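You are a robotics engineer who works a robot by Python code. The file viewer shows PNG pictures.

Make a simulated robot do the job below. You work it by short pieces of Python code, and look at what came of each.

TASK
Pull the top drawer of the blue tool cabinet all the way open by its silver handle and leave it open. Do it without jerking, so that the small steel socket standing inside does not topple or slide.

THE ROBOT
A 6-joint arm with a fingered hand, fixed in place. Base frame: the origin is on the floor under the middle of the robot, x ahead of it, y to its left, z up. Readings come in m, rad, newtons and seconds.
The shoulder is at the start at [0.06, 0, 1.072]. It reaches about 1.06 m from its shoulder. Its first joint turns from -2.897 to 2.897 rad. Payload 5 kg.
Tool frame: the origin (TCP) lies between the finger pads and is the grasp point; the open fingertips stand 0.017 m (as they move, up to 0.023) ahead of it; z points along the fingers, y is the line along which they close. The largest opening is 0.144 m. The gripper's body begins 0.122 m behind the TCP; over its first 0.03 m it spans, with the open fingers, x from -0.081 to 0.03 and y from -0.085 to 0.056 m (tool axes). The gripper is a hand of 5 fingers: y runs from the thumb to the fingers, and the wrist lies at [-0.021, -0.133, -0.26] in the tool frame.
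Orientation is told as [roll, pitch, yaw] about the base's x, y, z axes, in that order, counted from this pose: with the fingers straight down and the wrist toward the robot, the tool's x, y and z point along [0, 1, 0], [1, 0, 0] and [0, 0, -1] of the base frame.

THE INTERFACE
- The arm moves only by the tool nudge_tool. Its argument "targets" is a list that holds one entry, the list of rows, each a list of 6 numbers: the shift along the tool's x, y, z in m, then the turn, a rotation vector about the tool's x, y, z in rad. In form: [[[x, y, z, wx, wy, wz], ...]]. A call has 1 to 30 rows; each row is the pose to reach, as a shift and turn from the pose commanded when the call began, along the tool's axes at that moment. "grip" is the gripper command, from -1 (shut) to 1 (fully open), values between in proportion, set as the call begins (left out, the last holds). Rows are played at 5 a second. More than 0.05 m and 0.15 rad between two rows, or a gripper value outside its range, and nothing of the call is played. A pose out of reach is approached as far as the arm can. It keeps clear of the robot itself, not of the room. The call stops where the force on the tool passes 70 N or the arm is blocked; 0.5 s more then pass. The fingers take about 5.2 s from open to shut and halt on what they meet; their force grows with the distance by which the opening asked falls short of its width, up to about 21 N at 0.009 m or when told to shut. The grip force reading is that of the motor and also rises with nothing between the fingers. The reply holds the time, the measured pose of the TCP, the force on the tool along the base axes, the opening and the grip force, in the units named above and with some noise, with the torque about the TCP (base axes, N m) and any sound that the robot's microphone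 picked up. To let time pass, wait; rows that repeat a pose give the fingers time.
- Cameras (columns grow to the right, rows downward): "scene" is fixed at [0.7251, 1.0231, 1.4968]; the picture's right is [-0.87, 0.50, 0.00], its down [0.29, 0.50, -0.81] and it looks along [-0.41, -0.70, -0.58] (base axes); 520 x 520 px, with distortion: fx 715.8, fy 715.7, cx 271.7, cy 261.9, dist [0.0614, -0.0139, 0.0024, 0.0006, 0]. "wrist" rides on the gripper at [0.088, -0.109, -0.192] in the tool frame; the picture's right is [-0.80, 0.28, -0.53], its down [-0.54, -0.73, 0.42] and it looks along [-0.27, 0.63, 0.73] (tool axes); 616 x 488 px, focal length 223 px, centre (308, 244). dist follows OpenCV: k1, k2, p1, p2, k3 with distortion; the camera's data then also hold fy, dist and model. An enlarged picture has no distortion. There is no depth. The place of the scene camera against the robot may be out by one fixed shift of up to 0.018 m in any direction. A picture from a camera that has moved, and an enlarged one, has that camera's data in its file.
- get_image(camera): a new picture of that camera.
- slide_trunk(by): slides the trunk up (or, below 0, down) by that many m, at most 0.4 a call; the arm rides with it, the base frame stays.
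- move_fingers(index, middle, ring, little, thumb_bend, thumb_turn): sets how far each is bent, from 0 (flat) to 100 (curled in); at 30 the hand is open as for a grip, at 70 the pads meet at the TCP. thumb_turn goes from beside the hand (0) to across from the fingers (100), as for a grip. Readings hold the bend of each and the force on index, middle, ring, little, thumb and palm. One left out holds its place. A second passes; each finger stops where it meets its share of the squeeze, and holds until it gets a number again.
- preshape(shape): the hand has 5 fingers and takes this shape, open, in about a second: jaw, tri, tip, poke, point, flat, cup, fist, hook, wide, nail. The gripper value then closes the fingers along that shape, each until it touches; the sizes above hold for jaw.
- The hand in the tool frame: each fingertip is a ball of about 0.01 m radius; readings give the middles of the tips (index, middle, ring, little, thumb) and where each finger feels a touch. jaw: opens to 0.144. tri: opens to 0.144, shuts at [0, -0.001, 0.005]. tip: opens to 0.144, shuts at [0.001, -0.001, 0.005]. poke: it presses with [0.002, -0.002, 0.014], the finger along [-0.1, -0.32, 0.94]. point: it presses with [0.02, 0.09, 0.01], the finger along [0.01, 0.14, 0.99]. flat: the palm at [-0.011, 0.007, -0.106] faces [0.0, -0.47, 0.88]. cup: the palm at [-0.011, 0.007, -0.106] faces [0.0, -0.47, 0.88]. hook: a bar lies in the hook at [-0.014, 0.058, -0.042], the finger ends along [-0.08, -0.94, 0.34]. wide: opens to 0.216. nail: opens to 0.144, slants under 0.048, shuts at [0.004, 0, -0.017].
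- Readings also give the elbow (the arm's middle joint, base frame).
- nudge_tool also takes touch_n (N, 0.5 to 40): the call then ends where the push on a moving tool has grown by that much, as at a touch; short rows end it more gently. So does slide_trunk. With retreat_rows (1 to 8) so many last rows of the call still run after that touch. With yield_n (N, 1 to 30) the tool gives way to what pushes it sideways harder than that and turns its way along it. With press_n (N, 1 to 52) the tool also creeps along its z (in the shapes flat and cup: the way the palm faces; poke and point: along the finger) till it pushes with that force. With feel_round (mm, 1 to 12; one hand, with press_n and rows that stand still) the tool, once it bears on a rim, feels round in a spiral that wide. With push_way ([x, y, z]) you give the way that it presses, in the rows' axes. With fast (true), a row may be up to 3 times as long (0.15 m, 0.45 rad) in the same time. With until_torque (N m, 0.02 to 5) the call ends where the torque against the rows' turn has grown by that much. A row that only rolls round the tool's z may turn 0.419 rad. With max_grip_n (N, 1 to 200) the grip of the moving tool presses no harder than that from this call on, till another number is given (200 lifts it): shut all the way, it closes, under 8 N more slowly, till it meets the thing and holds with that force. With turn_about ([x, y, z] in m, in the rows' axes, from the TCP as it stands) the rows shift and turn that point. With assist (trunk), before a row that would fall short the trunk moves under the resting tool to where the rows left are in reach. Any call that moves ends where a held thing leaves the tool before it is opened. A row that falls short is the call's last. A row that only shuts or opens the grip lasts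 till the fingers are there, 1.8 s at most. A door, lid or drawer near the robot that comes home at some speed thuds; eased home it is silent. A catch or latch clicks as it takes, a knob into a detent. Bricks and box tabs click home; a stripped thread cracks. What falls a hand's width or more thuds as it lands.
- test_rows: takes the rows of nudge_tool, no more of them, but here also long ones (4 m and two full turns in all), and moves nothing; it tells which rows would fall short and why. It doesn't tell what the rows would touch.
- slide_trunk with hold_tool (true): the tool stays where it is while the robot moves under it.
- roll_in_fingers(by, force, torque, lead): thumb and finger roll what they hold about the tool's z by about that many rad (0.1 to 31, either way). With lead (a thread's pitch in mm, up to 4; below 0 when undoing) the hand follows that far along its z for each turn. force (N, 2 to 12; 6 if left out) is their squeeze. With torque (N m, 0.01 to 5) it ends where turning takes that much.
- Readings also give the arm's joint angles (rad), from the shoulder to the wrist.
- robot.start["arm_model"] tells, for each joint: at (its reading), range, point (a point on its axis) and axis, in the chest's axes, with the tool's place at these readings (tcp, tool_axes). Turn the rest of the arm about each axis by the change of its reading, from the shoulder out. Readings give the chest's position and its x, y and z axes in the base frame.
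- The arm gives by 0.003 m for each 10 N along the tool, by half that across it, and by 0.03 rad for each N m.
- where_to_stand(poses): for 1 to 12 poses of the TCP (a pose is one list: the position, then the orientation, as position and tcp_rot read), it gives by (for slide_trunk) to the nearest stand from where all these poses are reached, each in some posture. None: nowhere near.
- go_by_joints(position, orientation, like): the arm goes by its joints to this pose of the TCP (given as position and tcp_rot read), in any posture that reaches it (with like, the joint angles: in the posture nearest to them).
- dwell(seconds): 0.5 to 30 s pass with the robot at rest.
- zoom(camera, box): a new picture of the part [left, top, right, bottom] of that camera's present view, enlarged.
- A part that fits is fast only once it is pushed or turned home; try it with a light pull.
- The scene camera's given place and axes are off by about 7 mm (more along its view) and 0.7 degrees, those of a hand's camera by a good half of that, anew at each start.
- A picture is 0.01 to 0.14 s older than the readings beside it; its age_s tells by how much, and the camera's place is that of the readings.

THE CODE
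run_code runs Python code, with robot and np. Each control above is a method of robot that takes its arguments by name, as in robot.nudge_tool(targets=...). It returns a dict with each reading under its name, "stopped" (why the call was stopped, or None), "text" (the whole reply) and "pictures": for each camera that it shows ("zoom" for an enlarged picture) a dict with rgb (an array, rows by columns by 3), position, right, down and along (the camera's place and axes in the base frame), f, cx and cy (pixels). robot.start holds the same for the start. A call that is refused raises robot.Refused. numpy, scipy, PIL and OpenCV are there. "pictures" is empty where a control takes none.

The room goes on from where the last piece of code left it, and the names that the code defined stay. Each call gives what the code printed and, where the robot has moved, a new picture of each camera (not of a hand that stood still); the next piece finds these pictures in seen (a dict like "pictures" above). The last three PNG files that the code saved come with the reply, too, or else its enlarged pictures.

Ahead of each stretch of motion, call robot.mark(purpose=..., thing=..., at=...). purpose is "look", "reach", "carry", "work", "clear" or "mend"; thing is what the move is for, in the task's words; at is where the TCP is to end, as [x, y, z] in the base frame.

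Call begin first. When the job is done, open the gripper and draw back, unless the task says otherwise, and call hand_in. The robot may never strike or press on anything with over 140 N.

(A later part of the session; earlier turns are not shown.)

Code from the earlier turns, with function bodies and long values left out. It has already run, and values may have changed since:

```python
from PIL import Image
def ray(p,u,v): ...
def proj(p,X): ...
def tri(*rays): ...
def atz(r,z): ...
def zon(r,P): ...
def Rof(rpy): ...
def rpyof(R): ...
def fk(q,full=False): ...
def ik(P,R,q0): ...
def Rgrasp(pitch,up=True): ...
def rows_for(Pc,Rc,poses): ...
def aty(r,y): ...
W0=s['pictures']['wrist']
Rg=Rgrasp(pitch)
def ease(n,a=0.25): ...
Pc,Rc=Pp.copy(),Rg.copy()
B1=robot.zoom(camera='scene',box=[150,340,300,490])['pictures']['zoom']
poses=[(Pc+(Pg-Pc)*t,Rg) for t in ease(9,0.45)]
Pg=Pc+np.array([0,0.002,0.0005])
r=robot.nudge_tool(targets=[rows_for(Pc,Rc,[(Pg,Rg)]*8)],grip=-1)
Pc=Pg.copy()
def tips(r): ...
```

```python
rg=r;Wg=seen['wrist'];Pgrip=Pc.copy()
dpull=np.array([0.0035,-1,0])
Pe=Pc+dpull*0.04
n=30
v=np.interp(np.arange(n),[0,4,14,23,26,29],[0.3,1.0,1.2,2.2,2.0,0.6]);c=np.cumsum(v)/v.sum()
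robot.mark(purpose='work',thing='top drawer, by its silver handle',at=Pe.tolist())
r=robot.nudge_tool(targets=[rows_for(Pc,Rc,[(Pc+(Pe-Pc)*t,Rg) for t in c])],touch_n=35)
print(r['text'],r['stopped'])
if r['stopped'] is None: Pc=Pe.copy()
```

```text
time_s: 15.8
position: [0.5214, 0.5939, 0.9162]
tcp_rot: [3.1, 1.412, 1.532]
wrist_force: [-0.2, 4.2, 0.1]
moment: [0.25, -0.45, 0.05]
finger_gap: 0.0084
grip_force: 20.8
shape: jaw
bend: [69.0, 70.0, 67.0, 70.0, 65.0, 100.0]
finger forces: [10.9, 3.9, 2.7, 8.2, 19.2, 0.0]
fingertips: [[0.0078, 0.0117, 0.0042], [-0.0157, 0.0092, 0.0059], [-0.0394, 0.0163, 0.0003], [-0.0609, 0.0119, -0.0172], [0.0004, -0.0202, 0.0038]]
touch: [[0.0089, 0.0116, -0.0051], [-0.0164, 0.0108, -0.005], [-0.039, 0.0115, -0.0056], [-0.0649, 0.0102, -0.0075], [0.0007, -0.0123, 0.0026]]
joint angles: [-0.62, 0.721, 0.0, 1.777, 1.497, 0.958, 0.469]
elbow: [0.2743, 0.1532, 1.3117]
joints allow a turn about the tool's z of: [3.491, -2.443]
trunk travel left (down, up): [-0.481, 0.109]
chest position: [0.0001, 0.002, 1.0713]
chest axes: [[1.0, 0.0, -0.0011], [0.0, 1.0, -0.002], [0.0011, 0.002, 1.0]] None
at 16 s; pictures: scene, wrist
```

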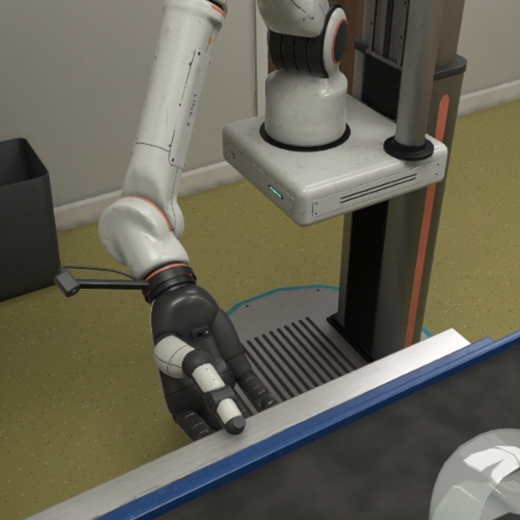

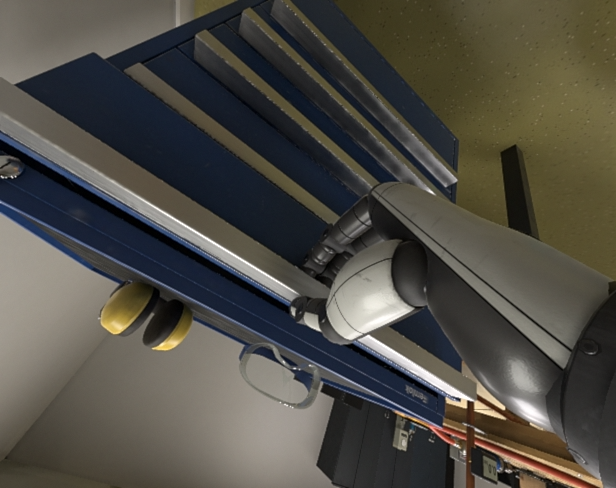

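```python
print('cab back',atz(ray(W0,165,1),0.965))
steps=np.r_[0.0015,0.003,0.004,0.005,[0.015]*26]
c=np.cumsum(steps)
poses=[(Pc+dpull*t,Rg) for t in c]
rows=rows_for(Pc,Rc,poses)
t=robot.test_rows(targets=[rows])['text'];print(t)
if t.startswith('every row'):
    robot.mark(purpose='work',thing='top drawer, by its silver handle',at=poses[-1][0].tolist())
    r=robot.nudge_tool(targets=[rows],touch_n=9)
    print(r['text'],r['stopped'])
```

```text
cab back [0.8607 1.0996 0.965 ]
every row is in reach
fingertips at the last pose, as now bent (base frame): [[0.532, 0.196, 0.904], [0.508, 0.196, 0.907], [0.485, 0.191, 0.899], [0.463, 0.174, 0.901], [0.524, 0.19, 0.935]]
time_s: 30.4
position: [0.5216, 0.2583, 0.9161]
tcp_rot: [3.049, 1.411, 1.48]
wrist_force: [-1.4, 4.1, -0.5]
moment: [0.29, -0.46, 0.02]
finger_gap: 0.0076
grip_force: 21.3
shape: jaw
bend: [68.0, 70.0, 67.0, 70.0, 65.0, 100.0]
finger forces: [9.9, 4.6, 2.3, 8.4, 19.0, 0.1]
fingertips: [[0.0083, 0.0125, 0.006], [-0.0149, 0.0092, 0.0064], [-0.0388, 0.0165, -0.0009], [-0.0613, 0.0115, -0.0169], [0.0004, -0.0202, 0.0038]]
touch: [[0.009, 0.0112, -0.0054], [-0.0145, 0.0105, -0.0052], [-0.0387, 0.0111, -0.0047], [-0.0647, 0.0104, -0.0077], [0.0001, -0.012, 0.0027]]
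joint angles: [0.047, 0.546, 0.0, 2.121, 0.913, 1.372, 0.115]
elbow: [0.2807, -0.0101, 1.3501]
joints allow a turn about the tool's z of: [1.571, -1.92]
trunk travel left (down, up): [-0.481, 0.109]
chest position: [0.0001, 0.0003, 1.0714]
chest axes: [[1.0, -0.0003, -0.0009], [0.0003, 1.0, -0.0009], [0.0009, 0.0009, 1.0]]
stopped in row 27: the force on the tool changed by as much as was asked; the commanded pose now lies on the row's line, as far along as the tool got stopped in row 27: the force on the tool changed by as much as was asked; the commanded pose now lies on the row's line, as far along as the tool got
at 30 s; pictures: scene, wrist
```

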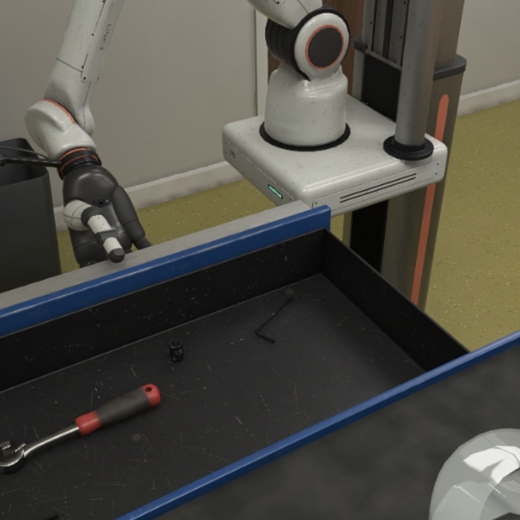

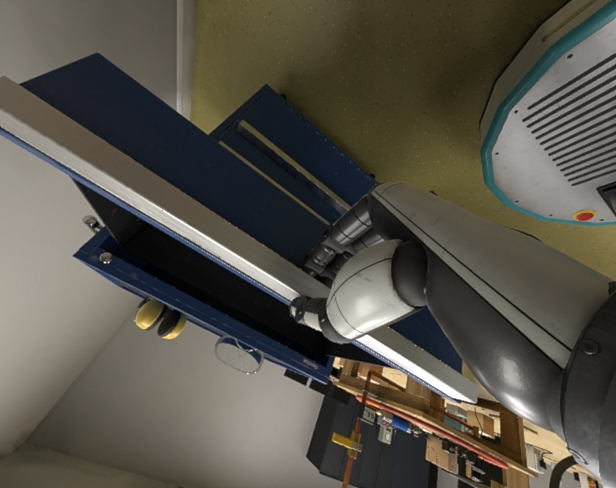

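```python
r3=r;S3=seen['scene'];W3=seen['wrist']
D0=robot.zoom(camera='scene',box=[132,305,222,395])['pictures']['zoom']
E0=robot.zoom(camera='scene',box=[270,170,360,260])['pictures']['zoom']
Pc=Pgrip+dpull*(Pgrip[1]-r['position'][1])
c=[0.0007,0.0016,0.0026,0.0036,0.0046,0.0054,0.006,0.006,0.006]
robot.mark(purpose='work',thing='top drawer, light pull against its end stop',at=(Pc+dpull*0.006).tolist())
r=robot.nudge_tool(targets=[rows_for(Pc,Rc,[(Pc+dpull*t,Rg) for t in c])],touch_n=18)
print(r['text'])
E1=robot.zoom(camera='scene',box=[270,170,360,260])['pictures']['zoom']
D1=robot.zoom(camera='scene',box=[132,305,222,395])['pictures']['zoom']
Image.fromarray(np.vstack([np.hstack([E0['rgb'],E1['rgb']]),np.clip(np.hstack([D0['rgb'],D1['rgb']])*2.5,0,255).astype(np.uint8)])).save('cmp.png')
```

```text
time_s: 32.4
position: [0.5215, 0.2578, 0.9162]
tcp_rot: [3.076, 1.412, 1.505]
wrist_force: [-0.8, 16.1, -0.2]
mean force: [-0.5, 15.78, 0.53]
moment: [0.31, -0.45, -0.16]
finger_gap: 0.0075
grip_force: 20.8
shape: jaw
bend: [68.0, 70.0, 67.0, 70.0, 65.0, 100.0]
finger forces: [11.6, 6.0, 3.0, 7.6, 17.8, 0.0]
fingertips: [[0.0083, 0.0125, 0.006], [-0.0149, 0.0092, 0.0064], [-0.0392, 0.0167, 0.001], [-0.0615, 0.0119, -0.0165], [0.0004, -0.0202, 0.0038]]
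touch: [[0.0089, 0.0115, -0.0049], [-0.0153, 0.0103, -0.0061], [-0.0394, 0.0112, -0.0051], [-0.0648, 0.0096, -0.007], [0.0001, -0.0117, 0.0031]]
joint angles: [0.051, 0.545, 0.0, 2.122, 0.909, 1.374, 0.119]
elbow: [0.2734, -0.008, 1.3526]
joints allow a turn about the tool's z of: [1.571, -1.92]
trunk travel left (down, up): [-0.481, 0.109]
chest position: [0.0012, 0.0009, 1.0713]
chest axes: [[1.0, 0.0002, -0.0011], [-0.0002, 1.0, -0.0017], [0.0011, 0.0017, 1.0]]
at 32 s; pictures: scene, wrist, cmp.png
```

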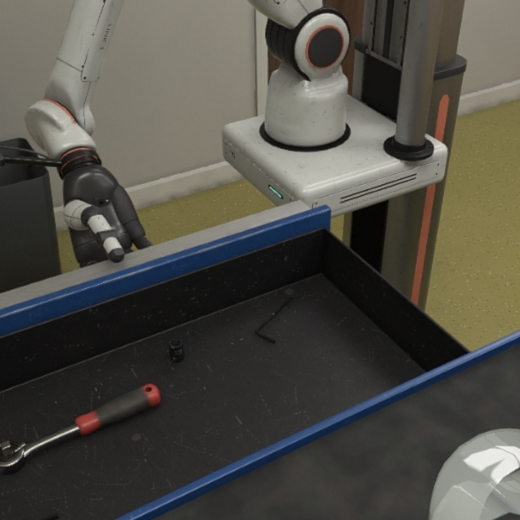

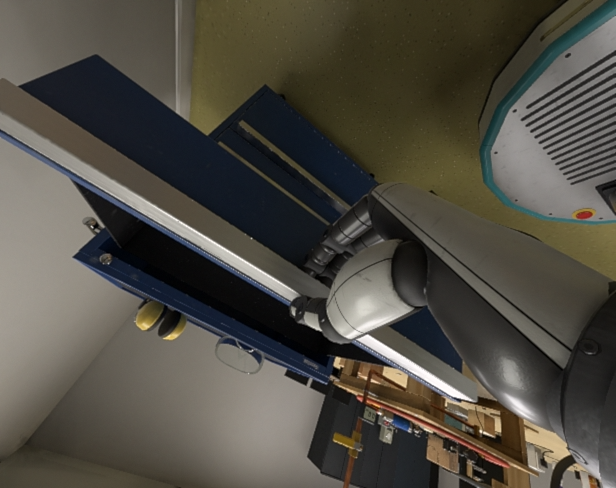

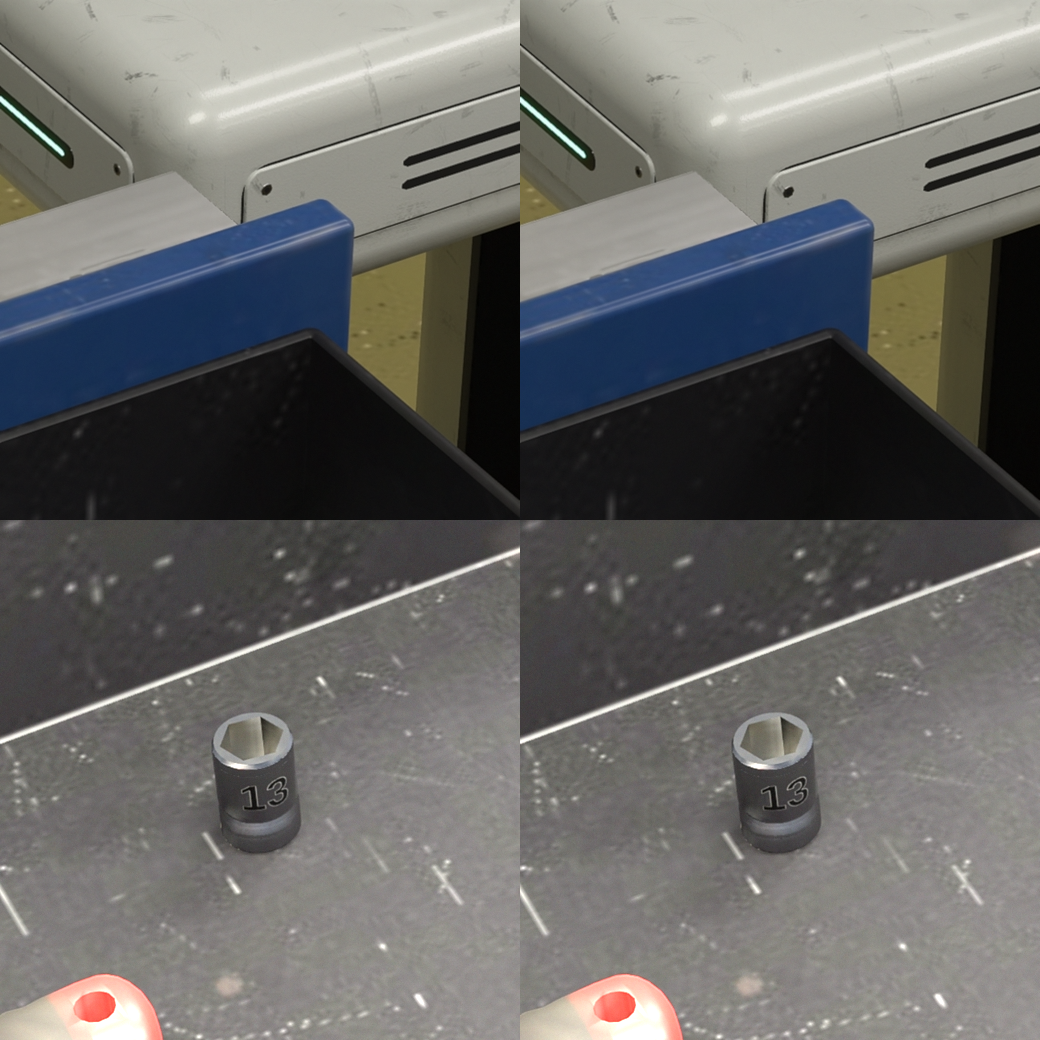

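```python
Pc=Pc+dpull*0.006
Pr=Pc-dpull*0.0055
Pb=Pr+dpull*0.10
print(robot.test_rows(targets=[rows_for(Pc,Rc,[(Pr,Rg),(Pb,Rg)])])['text'])
robot.mark(purpose='clear',thing='silver handle of the top drawer',at=Pb.tolist())
r=robot.nudge_tool(targets=[rows_for(Pc,Rc,[((Pc+Pr)/2,Rg),(Pr,Rg)])]);Pc=Pr.copy()
print(r['wrist_force'],r['position'])
r=robot.nudge_tool(targets=[[[0,0,0,0,0,0]]],grip=-0.2)
print(r['text']);T=tips(r);print(T)
if max(r['finger forces'])<0.8 and T[:4,2].max()<0.886 and T[4,2]>0.943:
    r=robot.nudge_tool(targets=[rows_for(Pc,Rc,[(Pc+(Pb-Pc)*t,Rg) for t in ease(8,0.45)])],grip=0.3);Pc=Pb.copy()
    print(r['text'])
E2=robot.zoom(camera='scene',box=[270,170,360,260])['pictures']['zoom']
D2=robot.zoom(camera='scene',box=[132,305,222,395])['pictures']['zoom']
Image.fromarray(np.vstack([np.hstack([E1['rgb'],E2['rgb']]),np.clip(np.hstack([D1['rgb'],D2['rgb']])*2.5,0,255).astype(np.uint8)])).save('cmp2.png')
```

```text
every row is in reach
fingertips at the last pose, as now bent (base frame): [[0.532, 0.165, 0.903], [0.509, 0.164, 0.907], [0.485, 0.16, 0.898], [0.463, 0.142, 0.901], [0.524, 0.158, 0.935]]
[-1.7, 6.3, -0.1] [0.5217, 0.2581, 0.9161]
time_s: 35.6
position: [0.5212, 0.2587, 0.9164]
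tcp_rot: [3.022, 1.403, 1.454]
wrist_force: [0.5, 0.0, -0.1]
mean force: [-0.31, 0.1, -0.35]
moment: [-0.01, -0.01, 0.01]
finger_gap: 0.057
grip_force: 0.1
shape: jaw
bend: [54.0, 54.0, 54.0, 54.0, 53.0, 100.0]
finger forces: [0.0, 0.1, 0.0, 0.0, 0.1, 0.0]
fingertips: [[0.0082, 0.0387, 0.0066], [-0.0159, 0.0391, 0.0048], [-0.039, 0.0396, 0.0011], [-0.0594, 0.0416, -0.0176], [0.0005, -0.04, 0.0041]]
joint angles: [0.047, 0.548, 0.0, 2.122, 0.918, 1.375, 0.103]
elbow: [0.28, -0.0094, 1.3531]
joints allow a turn about the tool's z of: [1.571, -1.92]
trunk travel left (down, up): [-0.481, 0.109]
chest position: [0.0016, -0.0001, 1.0716]
chest axes: [[1.0, 0.0, -0.001], [0.0, 1.0, -0.0006], [0.001, 0.0006, 1.0]]
[[0.5301 0.2716 0.8795]
 [0.506  0.2699 0.8783]
 [0.483  0.2663 0.8768]
 [0.4627 0.2482 0.8713]
 [0.5209 0.2561 0.9565]]
time_s: 37.7
position: [0.5235, 0.1558, 0.915]
tcp_rot: [-3.126, 1.424, 1.587]
wrist_force: [0.0, -0.4, -0.4]
moment: [0.03, -0.03, -0.01]
finger_gap: 0.0913
grip_force: 0.0
shape: jaw
bend: [44.0, 44.0, 44.0, 45.0, 45.0, 99.0]
finger forces: [0.0, 0.0, 0.0, 0.1, 0.0, 0.1]
fingertips: [[0.0076, 0.056, 0.0048], [-0.0156, 0.0561, 0.0046], [-0.0389, 0.0572, 0.0013], [-0.0592, 0.0562, -0.016], [0.0001, -0.058, 0.0045]]
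joint angles: [0.267, 0.567, 0.0, 2.065, 0.658, 1.501, 0.08]
elbow: [0.278, -0.0606, 1.3506]
joints allow a turn about the tool's z of: [1.396, -2.094]
trunk travel left (down, up): [-0.481, 0.109]
chest position: [0.0016, -0.0004, 1.0716]
chest axes: [[1.0, 0.0, -0.001], [0.0, 1.0, -0.0002], [0.001, 0.0002, 1.0]]
at 38 s; pictures: scene, wrist, cmp2.png
```

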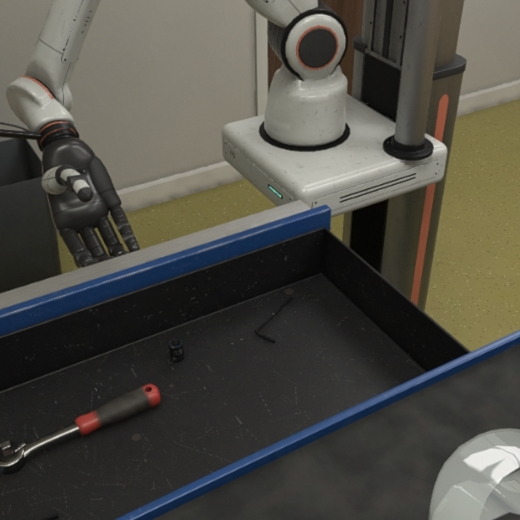

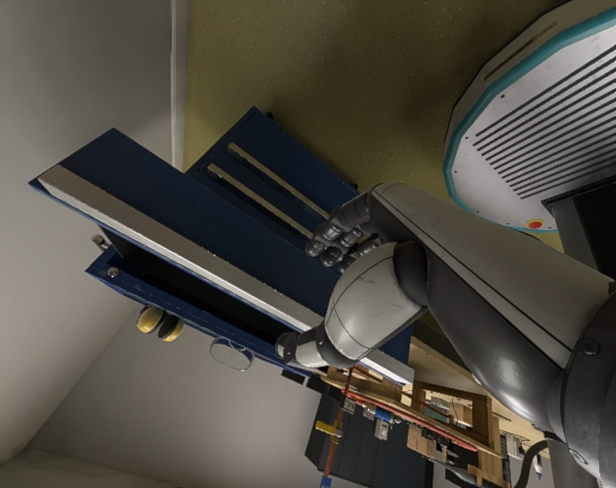

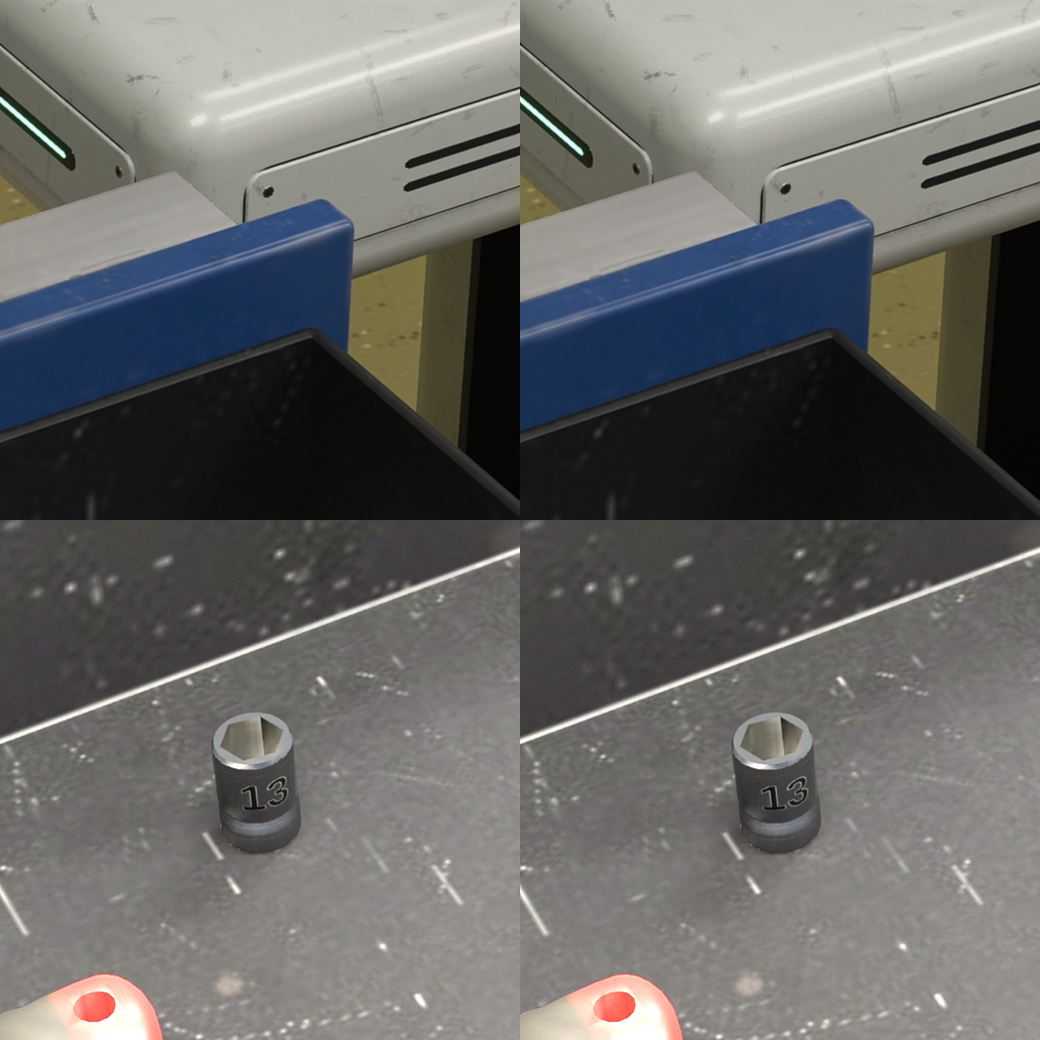

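Request:
hand_in()

```text
Handed in.
```

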